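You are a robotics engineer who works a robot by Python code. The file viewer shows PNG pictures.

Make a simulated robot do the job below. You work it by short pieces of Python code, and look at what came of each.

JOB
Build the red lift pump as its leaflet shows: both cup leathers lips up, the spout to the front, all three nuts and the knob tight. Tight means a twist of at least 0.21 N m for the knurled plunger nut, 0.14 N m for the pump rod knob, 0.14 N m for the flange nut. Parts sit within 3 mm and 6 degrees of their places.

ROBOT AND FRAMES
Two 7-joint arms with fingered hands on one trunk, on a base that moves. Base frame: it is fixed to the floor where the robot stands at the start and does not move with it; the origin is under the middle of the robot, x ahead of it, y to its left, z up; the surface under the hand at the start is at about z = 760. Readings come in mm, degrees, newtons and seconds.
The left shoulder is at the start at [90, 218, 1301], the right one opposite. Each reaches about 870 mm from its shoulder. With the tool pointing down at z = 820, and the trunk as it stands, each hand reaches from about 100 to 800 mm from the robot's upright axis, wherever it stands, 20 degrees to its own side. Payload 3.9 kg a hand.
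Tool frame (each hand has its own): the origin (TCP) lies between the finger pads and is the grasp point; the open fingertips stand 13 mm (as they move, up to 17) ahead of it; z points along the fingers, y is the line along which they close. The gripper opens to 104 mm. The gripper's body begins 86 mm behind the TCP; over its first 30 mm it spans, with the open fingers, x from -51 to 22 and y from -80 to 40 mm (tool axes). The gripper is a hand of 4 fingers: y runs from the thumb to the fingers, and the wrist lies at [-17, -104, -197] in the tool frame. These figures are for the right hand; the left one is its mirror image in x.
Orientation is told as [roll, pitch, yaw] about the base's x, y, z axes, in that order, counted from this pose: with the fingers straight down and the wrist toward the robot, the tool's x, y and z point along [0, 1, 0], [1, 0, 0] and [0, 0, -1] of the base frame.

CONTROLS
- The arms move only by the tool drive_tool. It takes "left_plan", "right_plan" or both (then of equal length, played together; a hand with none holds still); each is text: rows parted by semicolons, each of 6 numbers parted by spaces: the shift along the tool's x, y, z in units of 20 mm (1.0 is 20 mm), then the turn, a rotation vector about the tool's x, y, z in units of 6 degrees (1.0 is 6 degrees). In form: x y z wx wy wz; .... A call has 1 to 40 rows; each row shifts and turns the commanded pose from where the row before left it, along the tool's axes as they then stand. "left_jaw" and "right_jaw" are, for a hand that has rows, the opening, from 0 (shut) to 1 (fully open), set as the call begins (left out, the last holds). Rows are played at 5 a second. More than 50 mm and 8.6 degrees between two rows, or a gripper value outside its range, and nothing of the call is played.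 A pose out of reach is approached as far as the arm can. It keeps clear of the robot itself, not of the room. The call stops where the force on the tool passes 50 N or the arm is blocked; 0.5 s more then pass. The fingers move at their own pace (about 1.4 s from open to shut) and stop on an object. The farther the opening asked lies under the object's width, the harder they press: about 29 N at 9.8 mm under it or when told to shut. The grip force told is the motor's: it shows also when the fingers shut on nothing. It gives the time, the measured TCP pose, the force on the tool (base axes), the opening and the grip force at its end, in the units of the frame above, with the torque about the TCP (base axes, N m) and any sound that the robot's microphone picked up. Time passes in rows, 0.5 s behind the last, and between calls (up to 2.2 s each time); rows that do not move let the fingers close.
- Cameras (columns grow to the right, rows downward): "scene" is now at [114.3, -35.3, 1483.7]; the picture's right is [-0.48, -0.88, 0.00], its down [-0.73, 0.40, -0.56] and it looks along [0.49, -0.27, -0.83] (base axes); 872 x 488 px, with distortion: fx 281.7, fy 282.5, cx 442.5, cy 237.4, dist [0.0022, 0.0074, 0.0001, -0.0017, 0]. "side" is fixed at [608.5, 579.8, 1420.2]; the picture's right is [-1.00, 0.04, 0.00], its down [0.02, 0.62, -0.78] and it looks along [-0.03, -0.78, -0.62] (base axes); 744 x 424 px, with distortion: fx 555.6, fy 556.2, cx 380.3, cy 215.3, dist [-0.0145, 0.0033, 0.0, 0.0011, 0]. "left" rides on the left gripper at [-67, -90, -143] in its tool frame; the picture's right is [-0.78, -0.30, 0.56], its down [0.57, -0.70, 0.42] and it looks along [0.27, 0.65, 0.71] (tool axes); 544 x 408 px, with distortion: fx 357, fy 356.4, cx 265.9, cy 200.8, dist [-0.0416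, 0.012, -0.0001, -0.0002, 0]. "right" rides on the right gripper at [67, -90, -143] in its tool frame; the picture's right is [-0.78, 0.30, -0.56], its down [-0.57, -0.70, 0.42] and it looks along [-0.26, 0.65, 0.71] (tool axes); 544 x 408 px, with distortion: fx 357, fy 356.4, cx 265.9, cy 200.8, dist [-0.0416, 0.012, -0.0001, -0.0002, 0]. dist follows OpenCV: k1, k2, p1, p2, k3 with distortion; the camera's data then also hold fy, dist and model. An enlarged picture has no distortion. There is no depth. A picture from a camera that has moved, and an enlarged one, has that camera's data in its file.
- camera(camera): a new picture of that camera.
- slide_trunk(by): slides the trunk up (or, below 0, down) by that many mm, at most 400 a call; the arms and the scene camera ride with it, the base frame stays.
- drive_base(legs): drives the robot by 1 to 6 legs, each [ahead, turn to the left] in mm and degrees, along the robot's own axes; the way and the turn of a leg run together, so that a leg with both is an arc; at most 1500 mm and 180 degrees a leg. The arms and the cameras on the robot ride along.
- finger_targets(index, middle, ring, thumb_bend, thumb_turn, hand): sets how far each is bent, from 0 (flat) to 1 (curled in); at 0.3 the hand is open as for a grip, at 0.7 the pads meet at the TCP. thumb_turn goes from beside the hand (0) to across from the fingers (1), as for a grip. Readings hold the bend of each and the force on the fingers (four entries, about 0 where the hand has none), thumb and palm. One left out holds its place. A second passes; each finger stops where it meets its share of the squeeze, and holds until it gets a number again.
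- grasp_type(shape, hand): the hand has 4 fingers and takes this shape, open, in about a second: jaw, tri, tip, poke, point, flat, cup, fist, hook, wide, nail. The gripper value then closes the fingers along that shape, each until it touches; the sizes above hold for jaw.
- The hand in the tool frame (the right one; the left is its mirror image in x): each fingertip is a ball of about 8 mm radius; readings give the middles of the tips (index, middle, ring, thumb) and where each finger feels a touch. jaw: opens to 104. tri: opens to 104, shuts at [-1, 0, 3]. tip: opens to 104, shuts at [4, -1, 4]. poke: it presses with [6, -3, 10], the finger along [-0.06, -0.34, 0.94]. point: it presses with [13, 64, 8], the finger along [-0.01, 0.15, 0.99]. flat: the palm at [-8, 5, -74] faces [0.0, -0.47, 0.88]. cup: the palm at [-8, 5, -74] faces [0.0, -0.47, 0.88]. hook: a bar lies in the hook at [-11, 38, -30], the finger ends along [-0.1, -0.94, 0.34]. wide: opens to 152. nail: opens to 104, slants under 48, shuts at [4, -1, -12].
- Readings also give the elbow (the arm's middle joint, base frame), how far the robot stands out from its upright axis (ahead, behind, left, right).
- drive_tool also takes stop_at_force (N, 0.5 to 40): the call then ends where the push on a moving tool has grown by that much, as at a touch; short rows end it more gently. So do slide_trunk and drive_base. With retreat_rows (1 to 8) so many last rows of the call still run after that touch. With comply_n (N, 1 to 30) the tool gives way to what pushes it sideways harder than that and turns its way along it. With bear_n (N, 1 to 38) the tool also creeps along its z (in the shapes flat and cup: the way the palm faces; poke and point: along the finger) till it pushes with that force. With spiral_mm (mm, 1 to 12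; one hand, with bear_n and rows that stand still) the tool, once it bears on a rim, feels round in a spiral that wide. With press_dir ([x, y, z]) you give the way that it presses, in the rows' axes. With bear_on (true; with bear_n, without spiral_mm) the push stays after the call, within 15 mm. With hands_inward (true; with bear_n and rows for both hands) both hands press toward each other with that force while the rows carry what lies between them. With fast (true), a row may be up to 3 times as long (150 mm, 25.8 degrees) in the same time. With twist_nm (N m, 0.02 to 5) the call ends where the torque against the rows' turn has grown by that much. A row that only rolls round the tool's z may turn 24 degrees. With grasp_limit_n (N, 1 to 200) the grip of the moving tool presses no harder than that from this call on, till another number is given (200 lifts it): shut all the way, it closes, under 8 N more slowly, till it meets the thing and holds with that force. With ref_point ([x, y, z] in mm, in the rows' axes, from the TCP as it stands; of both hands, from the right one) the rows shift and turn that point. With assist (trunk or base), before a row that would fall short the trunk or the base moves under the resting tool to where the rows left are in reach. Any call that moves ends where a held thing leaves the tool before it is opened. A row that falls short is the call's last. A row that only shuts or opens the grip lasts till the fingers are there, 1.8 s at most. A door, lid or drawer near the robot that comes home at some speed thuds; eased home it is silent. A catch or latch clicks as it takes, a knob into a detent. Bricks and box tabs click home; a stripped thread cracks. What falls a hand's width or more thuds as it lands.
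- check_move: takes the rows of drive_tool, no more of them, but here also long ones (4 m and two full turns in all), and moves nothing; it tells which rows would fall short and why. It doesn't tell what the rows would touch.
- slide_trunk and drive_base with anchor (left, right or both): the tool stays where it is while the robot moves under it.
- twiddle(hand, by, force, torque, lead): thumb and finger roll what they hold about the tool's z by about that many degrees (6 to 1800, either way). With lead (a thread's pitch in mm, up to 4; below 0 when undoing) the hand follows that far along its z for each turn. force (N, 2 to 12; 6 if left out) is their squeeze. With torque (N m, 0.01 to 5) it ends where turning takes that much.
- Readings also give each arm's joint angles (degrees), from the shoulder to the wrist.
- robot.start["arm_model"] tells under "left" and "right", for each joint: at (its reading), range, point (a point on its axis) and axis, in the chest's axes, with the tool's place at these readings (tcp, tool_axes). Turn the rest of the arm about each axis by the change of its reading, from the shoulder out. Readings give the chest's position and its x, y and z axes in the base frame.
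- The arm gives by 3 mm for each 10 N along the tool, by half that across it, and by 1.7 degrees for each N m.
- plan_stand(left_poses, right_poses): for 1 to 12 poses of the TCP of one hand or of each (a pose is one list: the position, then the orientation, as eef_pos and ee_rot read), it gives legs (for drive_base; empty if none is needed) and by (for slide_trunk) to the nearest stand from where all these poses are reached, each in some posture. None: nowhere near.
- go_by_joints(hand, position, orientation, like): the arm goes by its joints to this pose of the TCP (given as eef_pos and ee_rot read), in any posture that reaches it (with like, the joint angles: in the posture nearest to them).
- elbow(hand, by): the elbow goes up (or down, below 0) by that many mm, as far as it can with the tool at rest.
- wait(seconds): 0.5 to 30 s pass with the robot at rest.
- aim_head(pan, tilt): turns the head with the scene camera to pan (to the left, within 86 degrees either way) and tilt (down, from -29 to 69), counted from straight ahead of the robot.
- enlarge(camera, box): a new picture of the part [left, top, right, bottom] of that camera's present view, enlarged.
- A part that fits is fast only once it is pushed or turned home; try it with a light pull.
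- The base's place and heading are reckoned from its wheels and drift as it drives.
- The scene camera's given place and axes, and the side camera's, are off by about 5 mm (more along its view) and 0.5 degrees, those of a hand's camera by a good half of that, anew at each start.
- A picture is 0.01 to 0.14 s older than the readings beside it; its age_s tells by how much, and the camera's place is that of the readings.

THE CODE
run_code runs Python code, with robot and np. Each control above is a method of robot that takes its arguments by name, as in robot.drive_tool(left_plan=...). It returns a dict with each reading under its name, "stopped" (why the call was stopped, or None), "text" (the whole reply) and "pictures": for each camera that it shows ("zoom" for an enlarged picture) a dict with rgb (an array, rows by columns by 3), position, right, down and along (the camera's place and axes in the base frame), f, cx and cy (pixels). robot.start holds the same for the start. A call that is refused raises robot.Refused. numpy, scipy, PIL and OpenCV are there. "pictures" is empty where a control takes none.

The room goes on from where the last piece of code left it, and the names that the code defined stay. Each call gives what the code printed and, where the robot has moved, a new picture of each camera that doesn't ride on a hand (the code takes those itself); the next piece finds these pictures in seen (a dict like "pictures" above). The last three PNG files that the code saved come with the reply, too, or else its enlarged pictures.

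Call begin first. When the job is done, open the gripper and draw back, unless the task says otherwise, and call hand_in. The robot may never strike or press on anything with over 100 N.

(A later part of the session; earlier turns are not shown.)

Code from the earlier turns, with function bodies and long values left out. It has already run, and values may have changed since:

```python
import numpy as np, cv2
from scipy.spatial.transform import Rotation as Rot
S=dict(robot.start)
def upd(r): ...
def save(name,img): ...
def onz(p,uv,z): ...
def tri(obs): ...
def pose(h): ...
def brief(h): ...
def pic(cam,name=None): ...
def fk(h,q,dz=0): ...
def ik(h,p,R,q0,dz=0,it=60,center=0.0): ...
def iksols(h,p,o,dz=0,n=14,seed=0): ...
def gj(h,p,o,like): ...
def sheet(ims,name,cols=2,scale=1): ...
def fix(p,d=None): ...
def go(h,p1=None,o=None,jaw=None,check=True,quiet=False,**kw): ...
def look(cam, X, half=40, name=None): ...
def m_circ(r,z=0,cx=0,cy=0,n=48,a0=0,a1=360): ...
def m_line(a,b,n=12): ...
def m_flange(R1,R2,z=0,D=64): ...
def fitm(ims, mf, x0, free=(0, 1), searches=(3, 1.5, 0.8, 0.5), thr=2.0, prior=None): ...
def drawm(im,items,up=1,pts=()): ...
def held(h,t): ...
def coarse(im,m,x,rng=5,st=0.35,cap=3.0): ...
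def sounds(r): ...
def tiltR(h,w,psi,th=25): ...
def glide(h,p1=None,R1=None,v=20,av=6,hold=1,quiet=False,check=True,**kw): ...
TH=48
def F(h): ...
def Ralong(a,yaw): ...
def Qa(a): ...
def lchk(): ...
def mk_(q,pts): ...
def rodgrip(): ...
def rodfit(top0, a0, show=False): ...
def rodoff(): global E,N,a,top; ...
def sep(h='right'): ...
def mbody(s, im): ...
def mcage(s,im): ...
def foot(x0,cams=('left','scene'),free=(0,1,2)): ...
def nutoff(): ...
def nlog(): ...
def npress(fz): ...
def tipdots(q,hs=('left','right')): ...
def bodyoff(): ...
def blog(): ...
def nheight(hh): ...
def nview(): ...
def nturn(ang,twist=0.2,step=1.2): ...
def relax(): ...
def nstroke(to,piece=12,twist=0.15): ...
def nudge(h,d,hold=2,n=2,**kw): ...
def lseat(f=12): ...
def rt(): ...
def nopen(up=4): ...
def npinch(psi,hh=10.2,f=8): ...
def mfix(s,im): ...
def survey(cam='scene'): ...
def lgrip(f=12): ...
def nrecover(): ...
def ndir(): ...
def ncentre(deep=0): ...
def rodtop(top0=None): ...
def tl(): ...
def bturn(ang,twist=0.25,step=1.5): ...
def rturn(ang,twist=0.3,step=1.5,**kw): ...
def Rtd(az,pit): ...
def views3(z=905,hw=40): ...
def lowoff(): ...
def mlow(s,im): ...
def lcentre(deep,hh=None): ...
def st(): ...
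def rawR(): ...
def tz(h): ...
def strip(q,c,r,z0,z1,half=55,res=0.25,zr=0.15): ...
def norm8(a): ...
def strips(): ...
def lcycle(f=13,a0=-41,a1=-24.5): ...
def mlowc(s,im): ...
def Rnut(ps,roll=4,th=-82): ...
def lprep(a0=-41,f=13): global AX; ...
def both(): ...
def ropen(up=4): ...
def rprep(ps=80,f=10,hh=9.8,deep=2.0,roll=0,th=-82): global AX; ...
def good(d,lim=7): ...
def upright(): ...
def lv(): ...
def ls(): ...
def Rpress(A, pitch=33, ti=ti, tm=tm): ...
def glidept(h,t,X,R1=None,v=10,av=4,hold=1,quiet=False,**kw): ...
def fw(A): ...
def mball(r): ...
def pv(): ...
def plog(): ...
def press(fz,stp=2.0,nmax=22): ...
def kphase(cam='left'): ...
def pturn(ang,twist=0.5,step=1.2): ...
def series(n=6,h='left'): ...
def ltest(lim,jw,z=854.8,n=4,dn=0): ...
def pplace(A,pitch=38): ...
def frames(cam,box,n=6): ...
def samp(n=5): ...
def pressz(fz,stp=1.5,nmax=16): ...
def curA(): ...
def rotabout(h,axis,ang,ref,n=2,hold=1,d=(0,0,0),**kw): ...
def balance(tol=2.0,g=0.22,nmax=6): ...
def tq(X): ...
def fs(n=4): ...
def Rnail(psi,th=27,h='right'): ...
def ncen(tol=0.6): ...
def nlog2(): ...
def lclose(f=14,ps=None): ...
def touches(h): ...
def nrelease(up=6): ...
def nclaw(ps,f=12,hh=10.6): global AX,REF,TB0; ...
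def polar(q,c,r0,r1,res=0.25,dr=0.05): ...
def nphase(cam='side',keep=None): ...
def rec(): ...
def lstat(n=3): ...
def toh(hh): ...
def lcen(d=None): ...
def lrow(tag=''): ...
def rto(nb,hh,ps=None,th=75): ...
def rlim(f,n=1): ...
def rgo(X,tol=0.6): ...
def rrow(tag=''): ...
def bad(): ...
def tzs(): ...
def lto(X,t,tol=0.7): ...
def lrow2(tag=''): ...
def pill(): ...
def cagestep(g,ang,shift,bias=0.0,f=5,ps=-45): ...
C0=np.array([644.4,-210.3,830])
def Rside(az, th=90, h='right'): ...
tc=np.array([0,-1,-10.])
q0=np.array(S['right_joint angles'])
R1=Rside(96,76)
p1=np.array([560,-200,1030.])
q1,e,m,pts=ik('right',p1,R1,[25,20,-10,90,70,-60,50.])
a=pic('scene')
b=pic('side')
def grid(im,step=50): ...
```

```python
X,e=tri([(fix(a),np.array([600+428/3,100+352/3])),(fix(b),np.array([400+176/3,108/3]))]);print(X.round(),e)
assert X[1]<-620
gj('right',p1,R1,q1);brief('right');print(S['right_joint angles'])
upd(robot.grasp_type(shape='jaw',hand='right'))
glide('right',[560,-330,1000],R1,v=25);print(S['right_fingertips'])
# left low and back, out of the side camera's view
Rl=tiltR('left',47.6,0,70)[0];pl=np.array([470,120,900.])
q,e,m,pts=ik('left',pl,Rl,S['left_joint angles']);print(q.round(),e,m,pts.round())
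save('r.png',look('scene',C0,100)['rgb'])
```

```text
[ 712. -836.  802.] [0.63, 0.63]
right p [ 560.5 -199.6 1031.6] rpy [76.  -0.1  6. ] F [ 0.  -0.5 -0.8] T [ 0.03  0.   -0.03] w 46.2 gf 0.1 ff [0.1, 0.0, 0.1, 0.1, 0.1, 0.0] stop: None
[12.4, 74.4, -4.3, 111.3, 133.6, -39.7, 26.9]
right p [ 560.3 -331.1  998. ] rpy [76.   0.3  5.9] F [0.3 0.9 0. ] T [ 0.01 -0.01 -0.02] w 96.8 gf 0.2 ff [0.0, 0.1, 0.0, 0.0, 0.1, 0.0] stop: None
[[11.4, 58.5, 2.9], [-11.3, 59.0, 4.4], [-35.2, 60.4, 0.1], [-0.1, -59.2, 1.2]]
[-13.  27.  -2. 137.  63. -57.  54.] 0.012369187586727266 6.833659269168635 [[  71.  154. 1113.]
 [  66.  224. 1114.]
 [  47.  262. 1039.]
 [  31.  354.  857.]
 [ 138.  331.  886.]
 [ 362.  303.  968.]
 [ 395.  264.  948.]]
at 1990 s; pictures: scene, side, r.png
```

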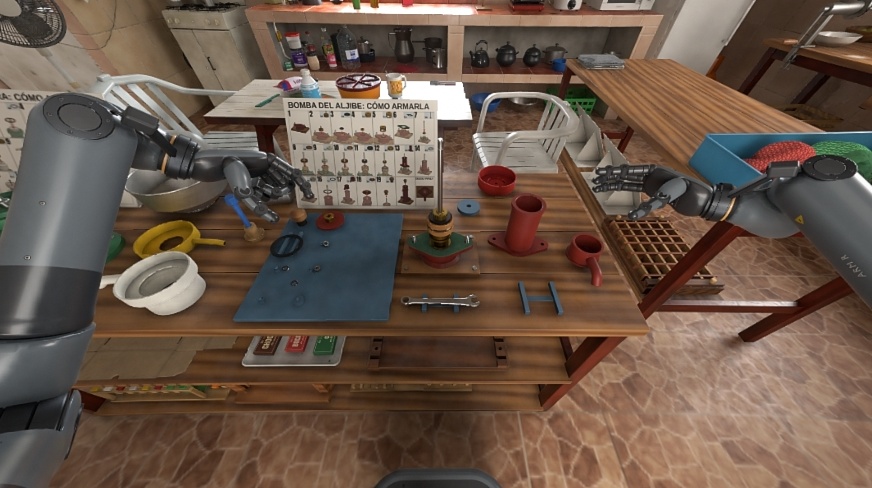

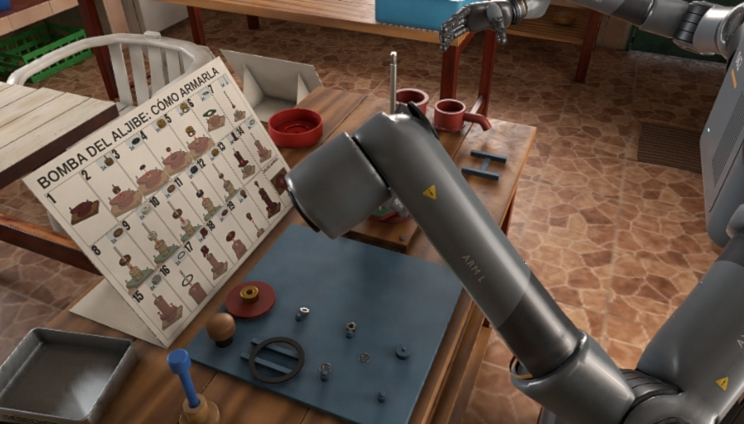

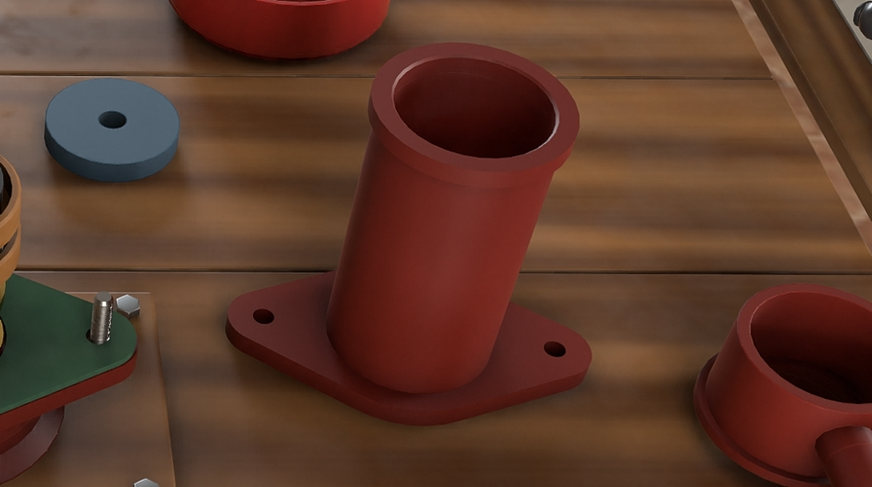

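```python
upd(robot.elbow(hand='right',by=-120));print(S['right_joint angles'],S['right_elbow'])
glide('left',[540,130,905],tiltR('left',47.6,-5,72)[0],v=20);print(S['left_joint angles'],S['left_elbow'])
CP=dict(H=139.5,rl=39.8,hl=10,rb=30.85,ro=36,R1=45.9,R2=16,hf=10,rh=4.45)
def mcyl(s,im):
    c=dict(CP);c.update(dict(zip(mcyl.keys,s)))
    v=Rot.from_rotvec(np.radians(mcyl.at[3:6])).inv().apply(im['position']-mcyl.at[:3]);an=np.degrees(np.arctan2(v[1],v[0]));v2=v[:2]/np.linalg.norm(v[:2])
    top=m_flange(c['R1'],c['R2']);top[:,2]=c['hf'];nrm=np.c_[top[:,4],-top[:,3]];nrm*=np.sign((nrm*top[:,:2]).sum(1))[:,None]
    bot=top[nrm@v2>0.25].copy();bot[:,2]=0
    base=m_flange(CP['R1'],CP['R2']);lat=base[:,:2]@np.array([-v2[1],v2[0]]);dep=base[:,:2]@v2
    vis=(np.abs(lat)>41)|(dep>0)
    o=[top[vis],bot]
    if v[2]>25:
        for sy in(64,-64):
            if abs(sy*v2[0])>42 or sy*v2[1]>0: o.append(m_circ(c['rh'],c['hf'],0,sy,n=16))
        o.append(m_circ(c['ro'],c['hf'],n=20,a0=an-70,a1=an+70))
    if v[2]>CP['H']+20: o+=[m_circ(c['rl'],c['H'],n=60),m_circ(c['rb'],c['H'],n=24,a0=an-70,a1=an+70)]
    else: o+=[m_circ(c['rl'],c['H'],n=30,a0=an-75,a1=an+75)]
    o.append(m_circ(c['rl'],c['H']-c['hl'],n=24,a0=an-75,a1=an+75))
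    b=np.arccos(CP['ro']/np.hypot(v[0],v[1]))
    for a_ in(np.radians(an)+b,np.radians(an)-b): o.append(m_line([c['ro']*np.cos(a_),c['ro']*np.sin(a_),22],[c['ro']*np.cos(a_),c['ro']*np.sin(a_),110],22))
    return np.vstack(o)
mcyl.keys=[];xc=np.array([644.8,-210.6,760.3,0,0,-9.4]);mcyl.at=xc.copy()
qs=[look(c,xc[:3]+[0,0,65],95) for c in('scene','side','left')]
ims=[]
for q in qs:
    x,n,m=fitm([q],mcyl,coarse(q,mcyl,xc,6,0.4),free=(0,1,5),searches=(2,1,.5));print(q['cam'],x.round(1),n,m);q['x']=x;ims.append(drawm(q,[(mcyl,x)]))
sheet(ims,'v.png',2,1)
```

```text
[16.2, 35.7, 28.9, 95.1, 100.5, -86.2, 28.7] [0.5, -436.2, 901.9]
left p [538.1 129.9 905.6] rpy [-71.2   8.3  -1.4] F [-0.2  0.8  0.5] T [-0.    0.01  0.  ] w 58.4 gf 0.0 ff [0.1, 0.0, 0.0, 0.1, 0.0, 0.1] stop: None
[2.7, 27.5, 0.3, 120.8, 73.8, -62.2, 47.3] [246.9, 278.7, 854.2]
scene [ 649.5 -211.6  760.3    0.     0.    -8.7] 199 0.14
side [ 649.3 -212.1  760.3    0.     0.    -8.5] 118 0.17
left [ 651.  -214.6  760.3    0.     0.    -9.6] 46 0.31
at 1996 s; pictures: scene, side, v.png
```

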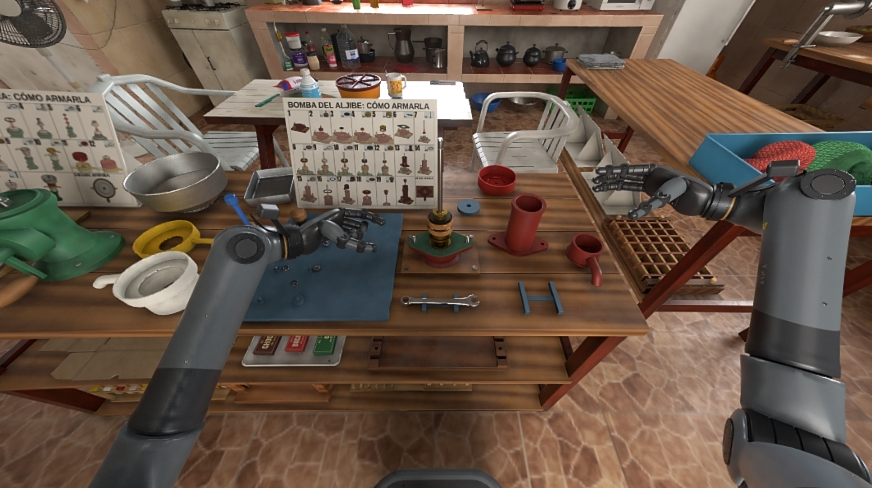

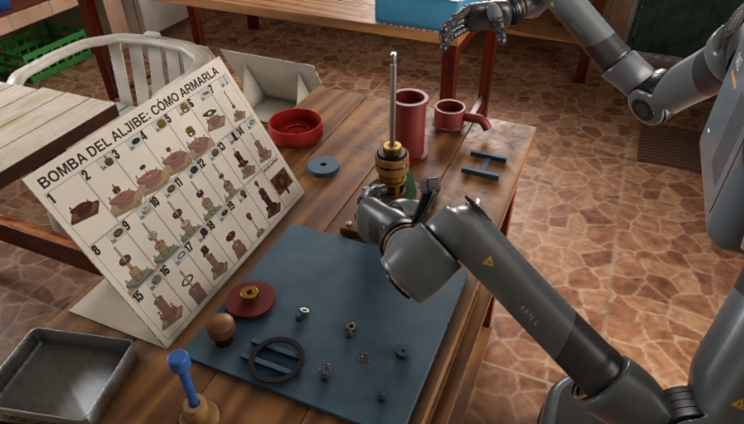

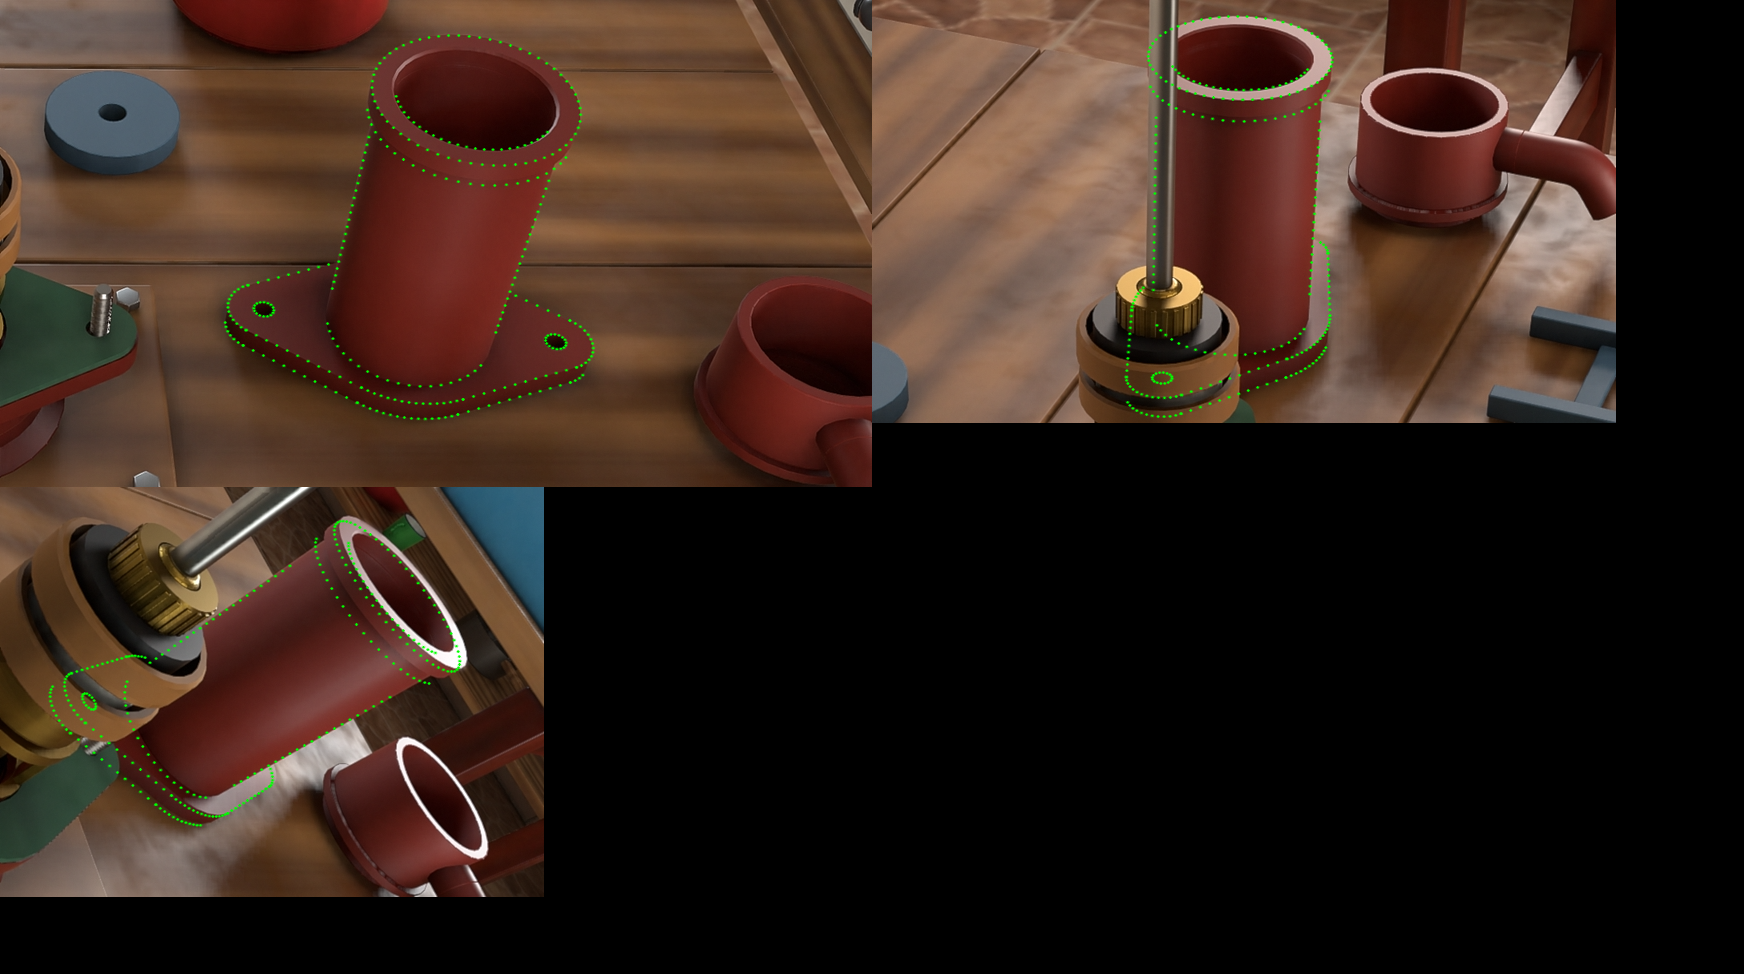

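```python
mcyl.keys=['H','rl','hl','rb','ro','R1','R2','hf','rh'];CP['hl']=8
xc=qs[0]['x'][:6].copy();mcyl.at=xc.copy();ims=[]
for q in qs[:2]:
    x,n,m=fitm([q],mcyl,np.r_[q['x'][:6],[CP[k] for k in mcyl.keys]],free=(0,1,5,6,7,8,9,10,11,12,13,14),searches=(2,1.2,.8,.5),prior=np.r_[0,0,0,[0.1]*9]);print(q['cam'],x.round(2),n,m);ims.append(drawm(q,[(mcyl,x)],up=2))
save('v.png',ims[0][30:880,400:1250]);mcyl.keys=[]
```

```text
scene [ 649.48 -211.41  760.3     0.      0.     -8.83  139.93   39.71    7.9    31.7    36.14   45.8    15.84    9.93    4.6 ] 296 0.07
side [ 648.61 -212.09  760.3     0.      0.     -8.26  139.48   39.33    8.05   30.97   35.42   45.02   15.77    9.97    5.36] 172 0.11
at 1996 s; pictures: v.png
```

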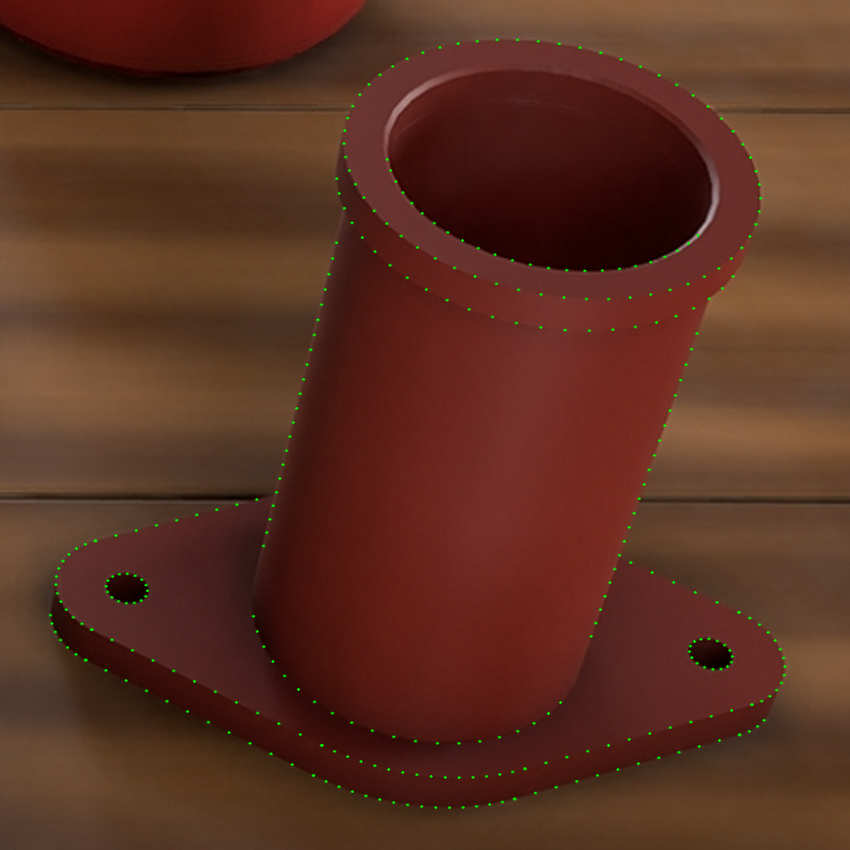

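```python
CP.update(H=140,rl=39.75,hl=8,rb=31.6,ro=35.95,R1=45.85,R2=15.9,hf=10,rh=4.6)
CY=np.array([649.2,-211.7,872.]);R1=Rside(96.5,76);fd=fw(96.5)
go('right',jaw=1.0,check=False,quiet=True,hold=1,grasp_limit_n=200)
glidept('right',tc,CY-fd*100+[0,0,45],R1,v=20)
glidept('right',tc,CY-fd*62+[0,0,10],R1,v=10,stop_at_force=4)
q=look('right',CY-[0,0,10],90);mcyl.at=xc.copy()
dz=(pose('right')[0]-q['tcp'])/2;q['position']=q['position']+dz
x,n,m=fitm([q],mcyl,coarse(q,mcyl,xc,6,0.4),free=(0,1,5),searches=(2,1,.5));print(x.round(1),n,m)
sheet([drawm(q,[(mcyl,x)]),tipdots(look('scene',CY-fd*60,120),('right',)),tipdots(look('side',CY-fd*60,120),('right',))],'v.png',2,0.9)
```

```text
at [ 659.9 -309.7  917.6] F [-0.4 -0.2  0.2] [33.0, 32.2, 18.7, 64.3, 94.7, -82.3, 9.9] 
  at [ 656.9 -274.1  883.8] F [-0.3  0.7 -0.4] [28.9, 27.8, 16.5, 69.2, 92.3, -78.1, 9.9] 
[ 652.5 -211.7  760.3    0.     0.    -8.7] 95 0.15
at 2004 s; pictures: scene, side, v.png
```

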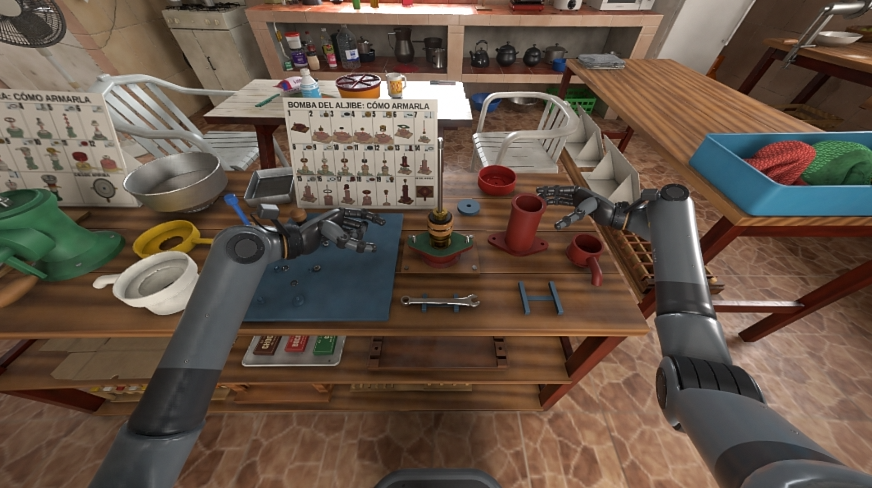

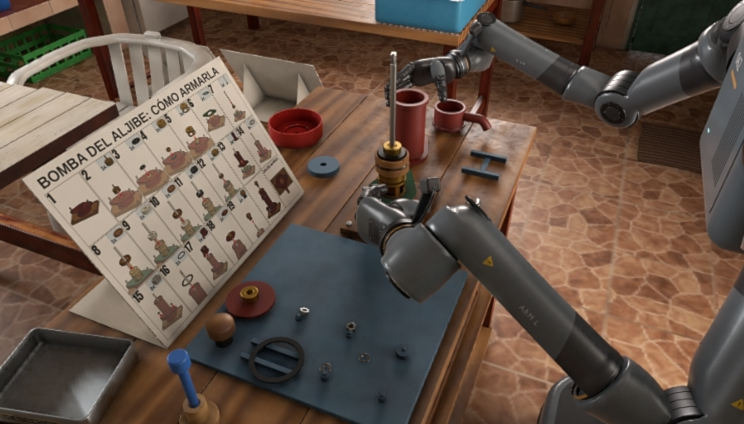

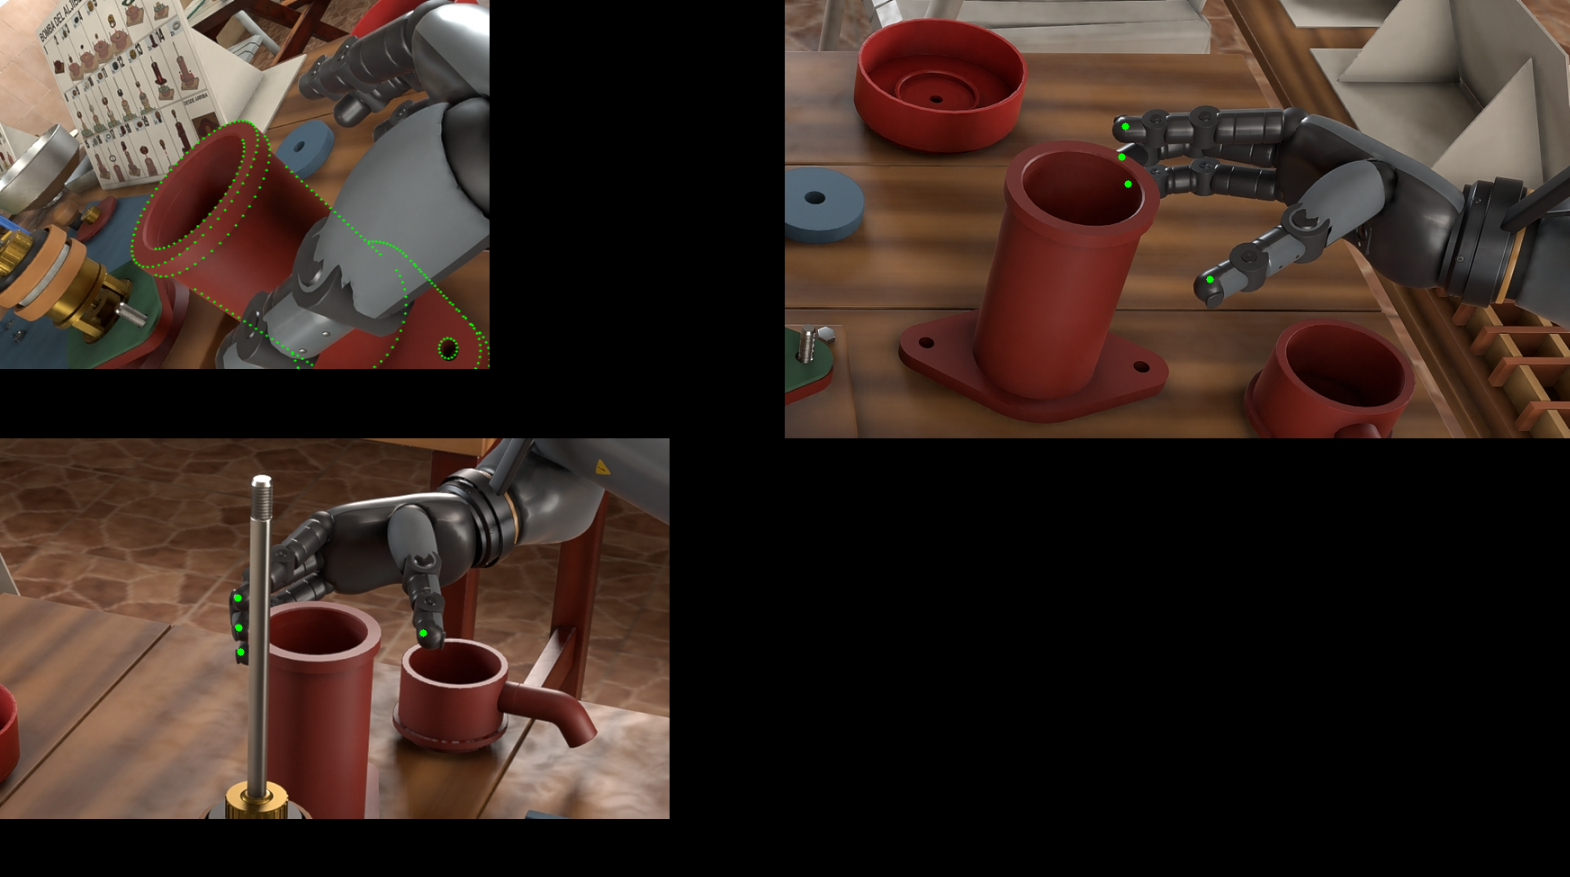

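```python
CY[0]=650.3
glidept('right',tc,CY-fd*8,R1,v=8,stop_at_force=3);glidept('right',tc,CY,R1,v=4,stop_at_force=3)
def crow(tag=''):
    p,R=pose('right');o=np.r_[CY[:2],0];tt=[]
    for t in touches('right'):
        x=p+R@t-o;tt.append([round(float(np.hypot(x[0],x[1])),1),round(float(np.degrees(np.arctan2(x[1],x[0])))),round(float(x[2]),1)])
    print('  ',tag,'c',held('right',tc).round(1),'F',F('right').round(1),'T',tq(held('right',tc)).round(2),'ff',S['right_finger forces'],'gf',S['right_finger_force'],'w',S['right_gripper_width'],'touch(r,az,z)',tt,(S['stopped'] or '')[:60])
go('right',jaw=0.8,check=False,quiet=True,hold=1);crow('0.8')
go('right',jaw=0.3,check=False,quiet=True,hold=3,grasp_limit_n=6);crow('6N')
sheet([tipdots(look(c,CY,75),('right',)) for c in('scene','side','right')],'v.png',2,0.9)
```

```text
at [ 650.5 -220.1  870.3] F [-0.6 -0.5  0.7] [25.0, 22.6, 13.1, 77.3, 89.1, -73.0, 12.5] 
  at [ 650.4 -211.6  871.4] F [ 1.1  0.5 -0.9] [24.8, 21.9, 12.7, 78.1, 88.8, -72.4, 13.1] 
   0.8 c [ 650.4 -211.5  871.5] F [ 0.1 -0.  -0.1] T [-0.01 -0.03  0.  ] ff [0.1, 0.1, 0.1, 0.0, 0.1, 0.1] gf 0.1 w 84.1 touch(r,az,z) [] 
   6N c [ 651.1 -211.1  871.5] F [1.  0.6 0.1] T [-0.   -0.06 -0.  ] ff [3.1, 2.0, 1.3, 0.0, 6.0, 0.0] gf 5.3 w 63.6 touch(r,az,z) [[36.2, 25, 880.0], [37.8, 21, 857.0], [37.7, 12, 836.7], [35.1, 173, 869.1]]
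at 2013 s; pictures: scene, side, v.png
```

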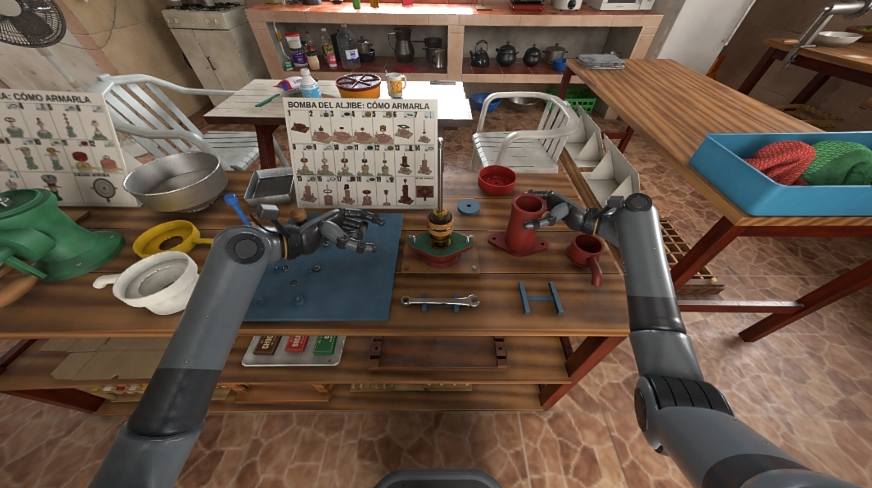

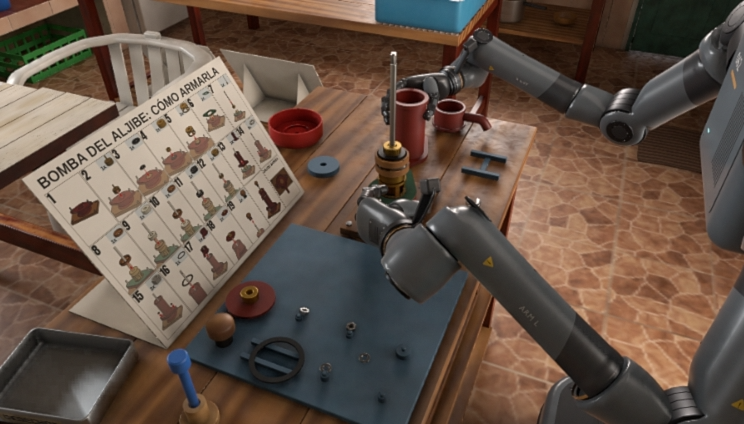

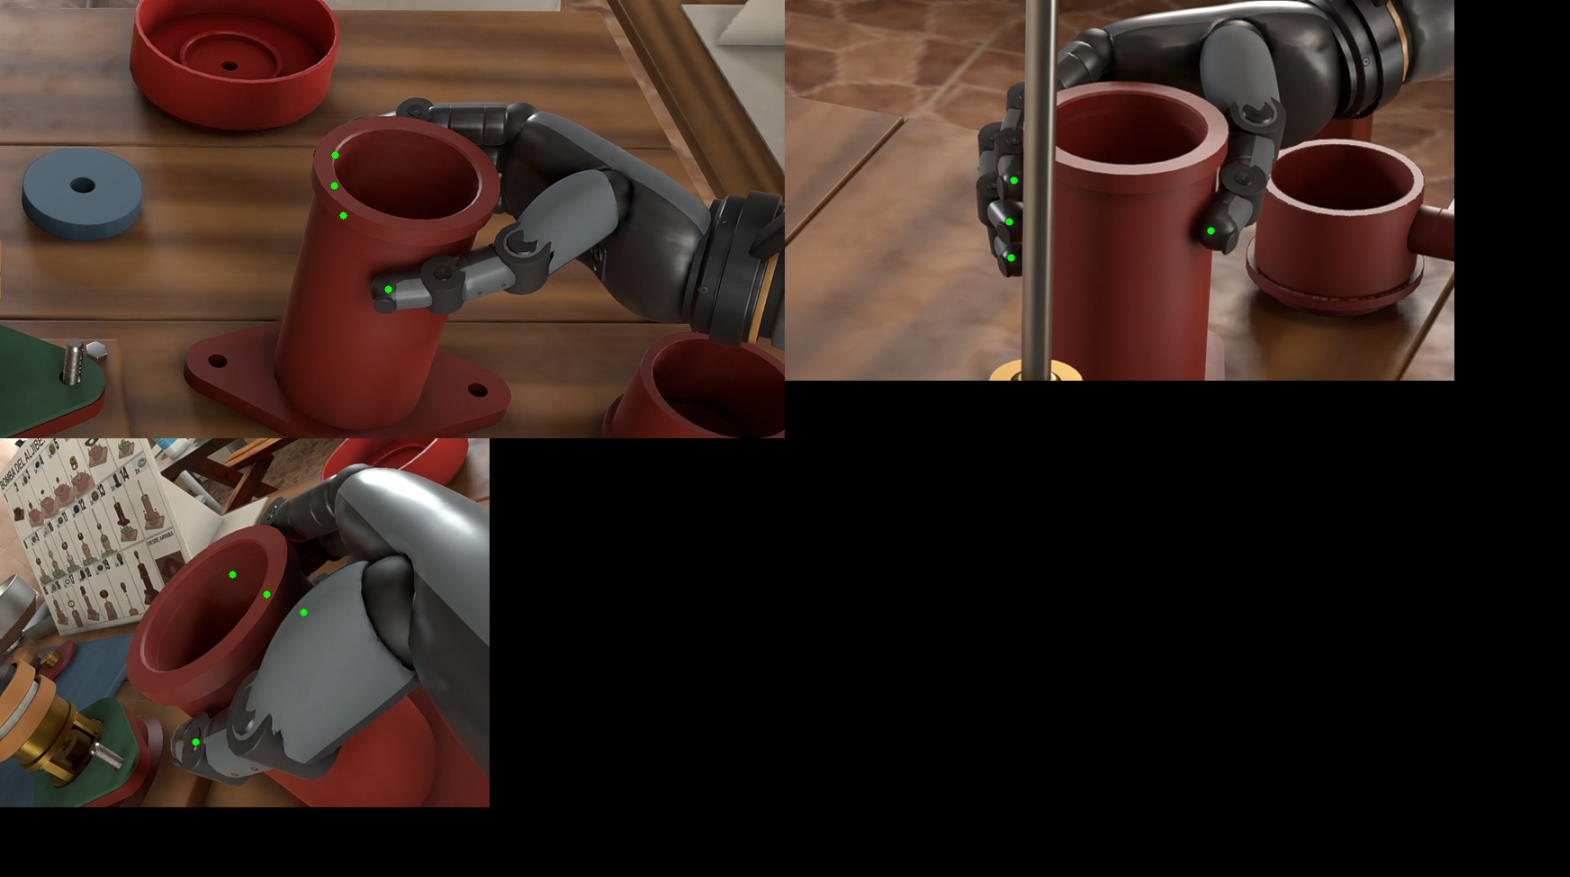

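```python
def cfit(x0,cams=('scene','side'),half=95,free=(0,1,2,3,4,5),rng=5,show=True,anch=False):
    x0=np.array(x0,float);mcyl.at=x0.copy();qs=[]
    for c in cams:
        q=look(c,x0[:3]+[0,0,60],half)
        x,n,m=fitm([q],mcyl,coarse(q,mcyl,x0,rng,0.4),free=(0,1,3,4,5),searches=(3,2,1,.5));q['x']=x;qs.append(q);print('   ',c,x.round(1),n,m)
    xs=np.mean([q['x'] for q in qs],0);mcyl.at=xs.copy()
    x,n,m=fitm(qs,mcyl,xs,free=free,searches=(3,2,1,.6));print('    both',x.round(2),n,m)
    if show: sheet([drawm(q,[(mcyl,x)]) for q in qs],'v.png',2,1)
    cfit.qs=qs;return x
for f in(13,19,25):
    rlim(f);crow('%d N'%f)
    if np.linalg.norm(F('right'))>7: break
for k in range(3):
    nudge('right',[0,0,4.5],n=3,hold=2);crow('lift')
upd(robot.wait(seconds=1.5));crow('wait')
x=cfit(xc+[0,0,8,0,0,0])
```

```text
13 N c [ 651.1 -210.9  871.5] F [ 0.3  1.  -0.1] T [-0.04 -0.04  0.01] ff [7.6, 4.1, 1.9, 0.0, 12.8, 0.0] gf 13.1 w 62.5 touch(r,az,z) [[37.3, 26, 878.8], [37.6, 21, 856.2], [37.6, 11, 837.2], [35.4, 172, 869.0]] 
   19 N c [ 650.8 -210.6  871.5] F [-0.3  1.8 -0. ] T [-0.   -0.   -0.04] ff [10.1, 5.6, 3.2, 0.1, 19.1, 0.0] gf 18.4 w 60.9 touch(r,az,z) [[37.6, 29, 878.1], [36.5, 23, 857.0], [38.4, 12, 838.0], [35.2, 171, 868.6]] 
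   25 N c [ 651.  -210.8  871.6] F [-0.5  1.9 -0.1] T [ 0.05 -0.   -0.04] ff [12.6, 7.1, 3.6, 0.0, 23.8, 0.0] gf 24.6 w 60.4 touch(r,az,z) [[37.0, 28, 878.7], [37.4, 21, 856.8], [37.2, 13, 837.6], [35.4, 171, 869.6]] 
   lift c [ 652.2 -211.3  873.5] F [-0.8  1.5 -9.7] T [-0.09  0.15 -0.08] ff [14.6, 7.2, 4.5, 0.0, 26.5, 0.0] gf 25.0 w 59.3 touch(r,az,z) [[37.6, 27, 880.5], [37.8, 21, 858.6], [39.2, 10, 838.3], [34.8, 172, 869.8]] 
   lift c [ 651.5 -212.   877.6] F [ -0.3  -0.2 -15.3] T [0.01 0.05 0.03] ff [15.4, 7.0, 3.5, 0.1, 25.2, 0.0] gf 24.8 w 58.3 touch(r,az,z) [[36.2, 27, 884.6], [37.7, 20, 863.2], [37.8, 11, 843.2], [35.4, 173, 874.0]] 
   lift c [ 650.5 -209.7  885.9] F [ -0.2   0.  -15.4] T [-0.01  0.01  0.03] ff [15.7, 7.1, 3.2, 0.0, 24.7, 0.0] gf 24.9 w 58.3 touch(r,az,z) [[36.7, 32, 892.3], [37.1, 24, 871.9], [36.5, 14, 850.6], [36.3, 170, 884.1]] 
   wait c [ 650.8 -209.7  885.9] F [  0.1   0.1 -15.3] T [-0.03 -0.01  0.01] ff [15.7, 7.1, 3.3, 0.1, 24.7, 0.0] gf 24.4 w 58.3 touch(r,az,z) [[37.7, 31, 892.8], [37.1, 24, 871.1], [37.1, 14, 851.2], [36.6, 169, 883.4]] 
    scene [ 651.6 -209.7  768.3    2.     1.3   -9. ] 190 0.11
    side [ 649.4 -216.9  768.3    1.8    0.9   -8.5] 150 0.16
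    both [ 647.31 -208.68  773.59    1.46    0.59   -8.98] 320 0.16
at 2021 s; pictures: scene, side, v.png
```

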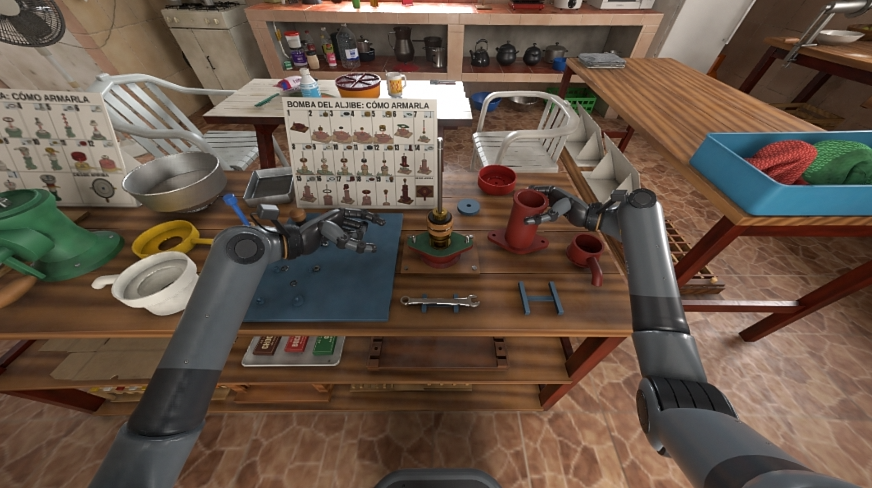

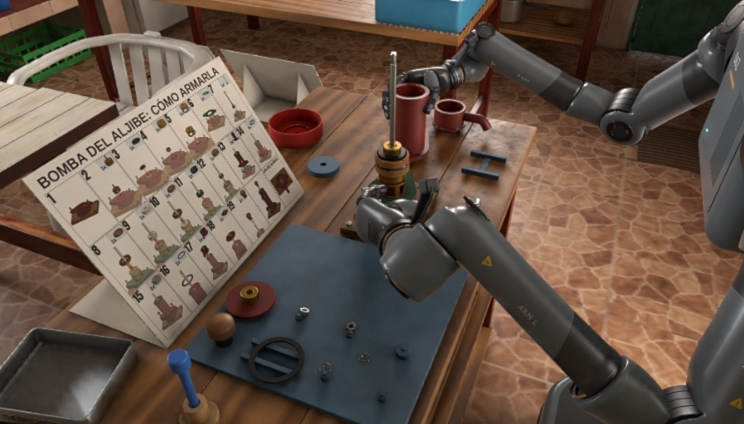

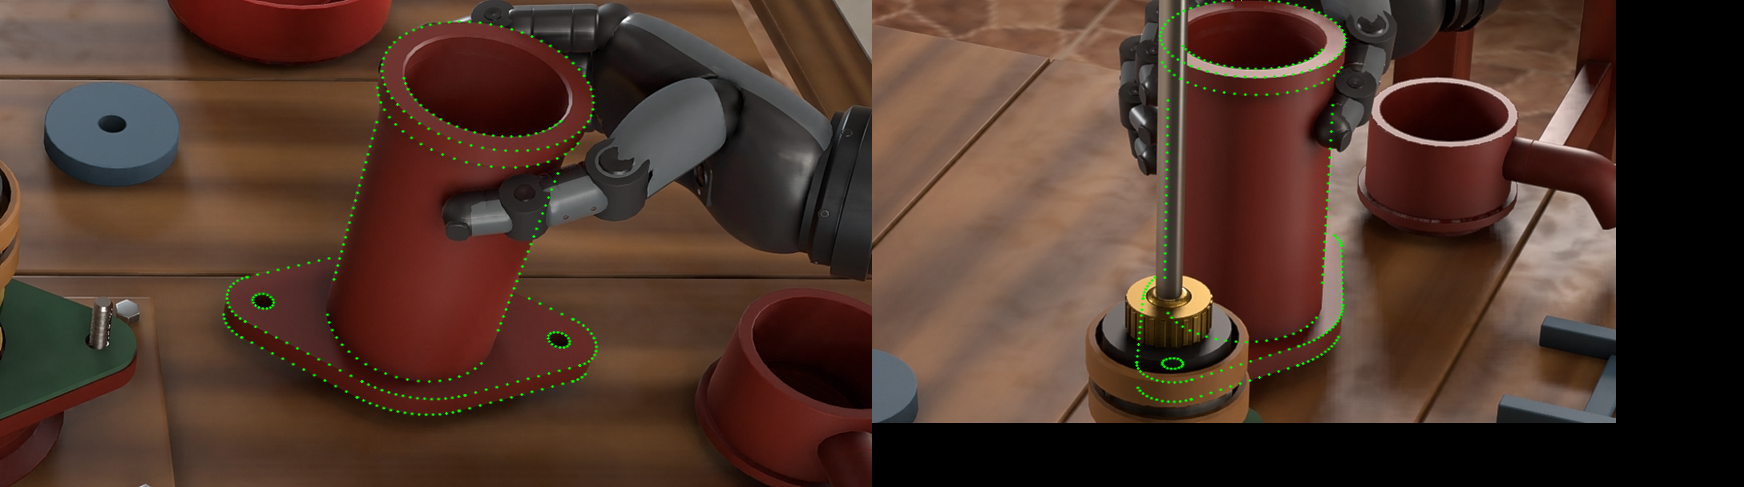

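```python
def sethold(x):
    global TH,RH
    p,R=pose('right');TH=R.T@(x[:3]-p);RH=R.T@Rot.from_rotvec(np.radians(x[3:6])).as_matrix()
def cylnow():
    p,R=pose('right');return np.r_[p+R@TH,np.degrees(Rot.from_matrix(R@RH).as_rotvec())]
sethold(x);print(TH)
rlim(28);crow('28')
for by in(50,140,140):
    r=upd(robot.slide_trunk(by=by));sounds(r);crow('trunk')
    if r['stopped'] or F('right')[2]>-12: break
print(cylnow().round(1),S['chest position'])
upd(robot.aim_head(pan=0,tilt=46))
x=cfit(cylnow(),cams=('scene',),free=(0,1,3,4,5))
```

```text
[-108.79   -4.14   17.77]
   28 c [ 650.8 -209.7  885.8] F [ -0.3  -0.1 -15.2] T [ 0.   -0.01  0.03] ff [16.5, 8.0, 4.2, 0.0, 27.2, 0.0] gf 28.4 w 58.4 touch(r,az,z) [[37.5, 32, 893.1], [37.9, 24, 870.8], [36.4, 15, 851.1], [35.8, 169, 882.6]] 
   trunk c [ 652.5 -210.3  933.6] F [ -0.4   0.1 -15.6] T [0.01 0.01 0.01] ff [16.8, 8.0, 3.8, 0.0, 27.1, 0.0] gf 28.3 w 58.4 touch(r,az,z) [[38.3, 29, 940.9], [38.4, 22, 918.3], [38.2, 13, 899.4], [34.4, 170, 931.8]] 
   trunk c [ 651.7 -211.  1074.8] F [ -0.    0.1 -16. ] T [-0.01 -0.07  0.03] ff [16.6, 8.1, 4.1, 0.1, 27.3, 0.1] gf 27.8 w 58.3 touch(r,az,z) [[37.3, 30, 1081.4], [38.2, 20, 1061.2], [37.2, 11, 1039.5], [34.9, 171, 1072.9]] 
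   trunk c [ 651.2 -211.  1214.8] F [ -0.6   0.1 -14.9] T [-0.01  0.02 -0.02] ff [16.6, 8.2, 4.2, 0.0, 27.7, 0.1] gf 28.0 w 58.3 touch(r,az,z) [[37.5, 30, 1222.0], [37.8, 21, 1200.4], [36.9, 12, 1180.4], [34.5, 172, 1211.0]] 
[ 647.8 -210.  1102.5    1.5    0.6   -9.1] [3.3, -0.8, 1442.0]
    scene [ 647.9 -208.7 1103.6    1.7    0.6   -8.8] 234 0.1
    both [ 647.92 -208.7  1103.59    1.7     0.62   -8.84] 238 0.11
at 2028 s; pictures: scene, side, v.png
```

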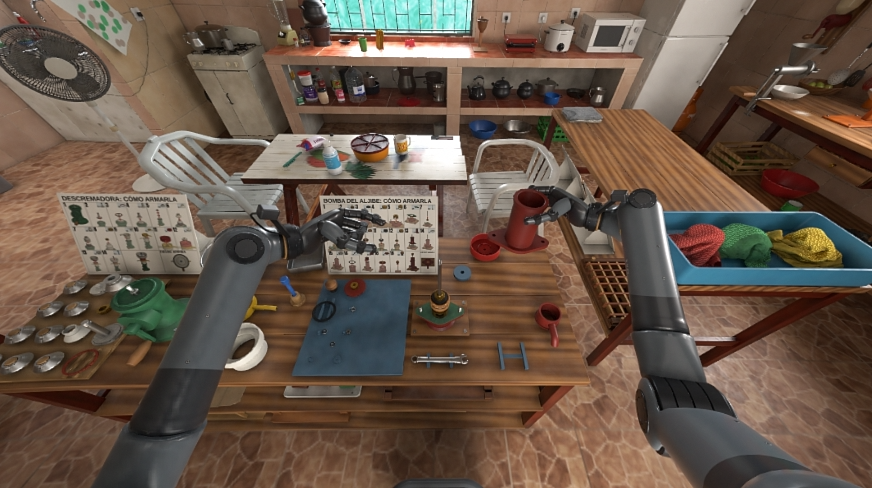

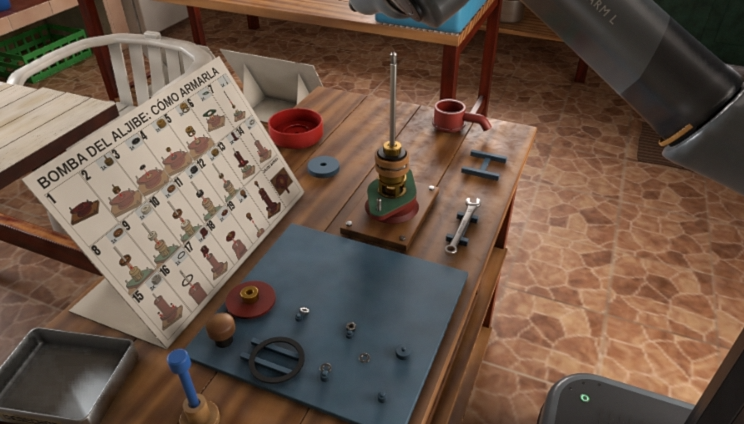

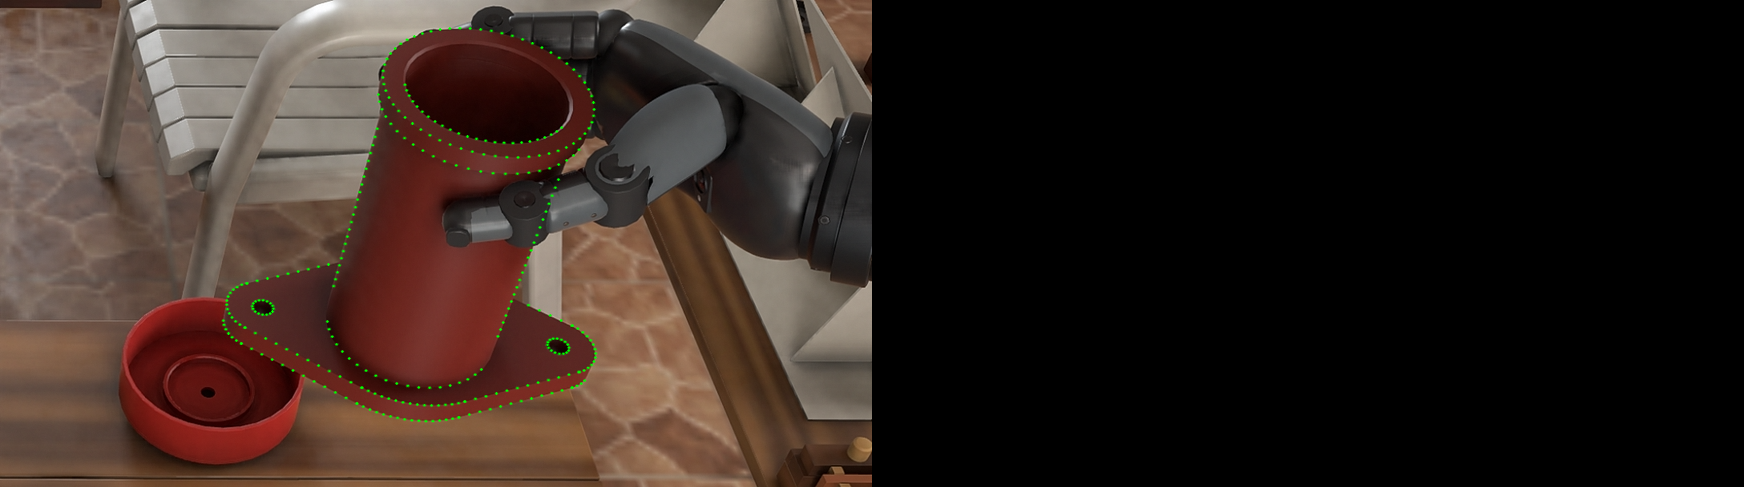

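```python
def cylto(X,yaw=-0.3,tilt=(0,0),**kw):
    Rc=Rot.from_rotvec(np.radians([tilt[0],tilt[1],yaw])).as_matrix()
    return glidept('right',TH,np.array(X,float),Rc@RH.T,**kw)
sethold(x)
cylto([606.5,-3.5,1108],v=12,av=2);print(cylnow().round(1));CY[:2]=606.5,-3.5;crow()
x=cfit(cylnow(),cams=('scene',),free=(0,1,3,4,5))
sheet([cfit.qs[0]['rgb'],look('side',[606,-4,1090],70)['rgb']],'w.png',2,1)
```

```text
at [ 606.2   -0.7 1108.2] F [  1.   -0.5 -15.1] [22.1, 12.3, -8.7, 95.3, 76.0, -60.0, 26.9] 
[ 606.2   -0.7 1108.2   -0.2   -0.3   -0.4]
    c [ 608.9    0.3 1220.6] F [  1.   -0.5 -15.1] T [ 0.01  0.01 -0.01] ff [16.8, 8.3, 3.8, 0.0, 27.8, 0.1] gf 27.8 w 58.3 touch(r,az,z) [[40.2, 42, 1227.0], [40.0, 31, 1205.3], [39.5, 21, 1185.2], [33.6, 176, 1218.2]] 
    scene [ 607.3   -0.4 1108.2    0.7   -0.4   -0.5] 217 0.1
    both [ 607.3    -0.45 1108.23    0.71   -0.42   -0.47] 219 0.12
at 2034 s; pictures: scene, side, v.png, w.png
```

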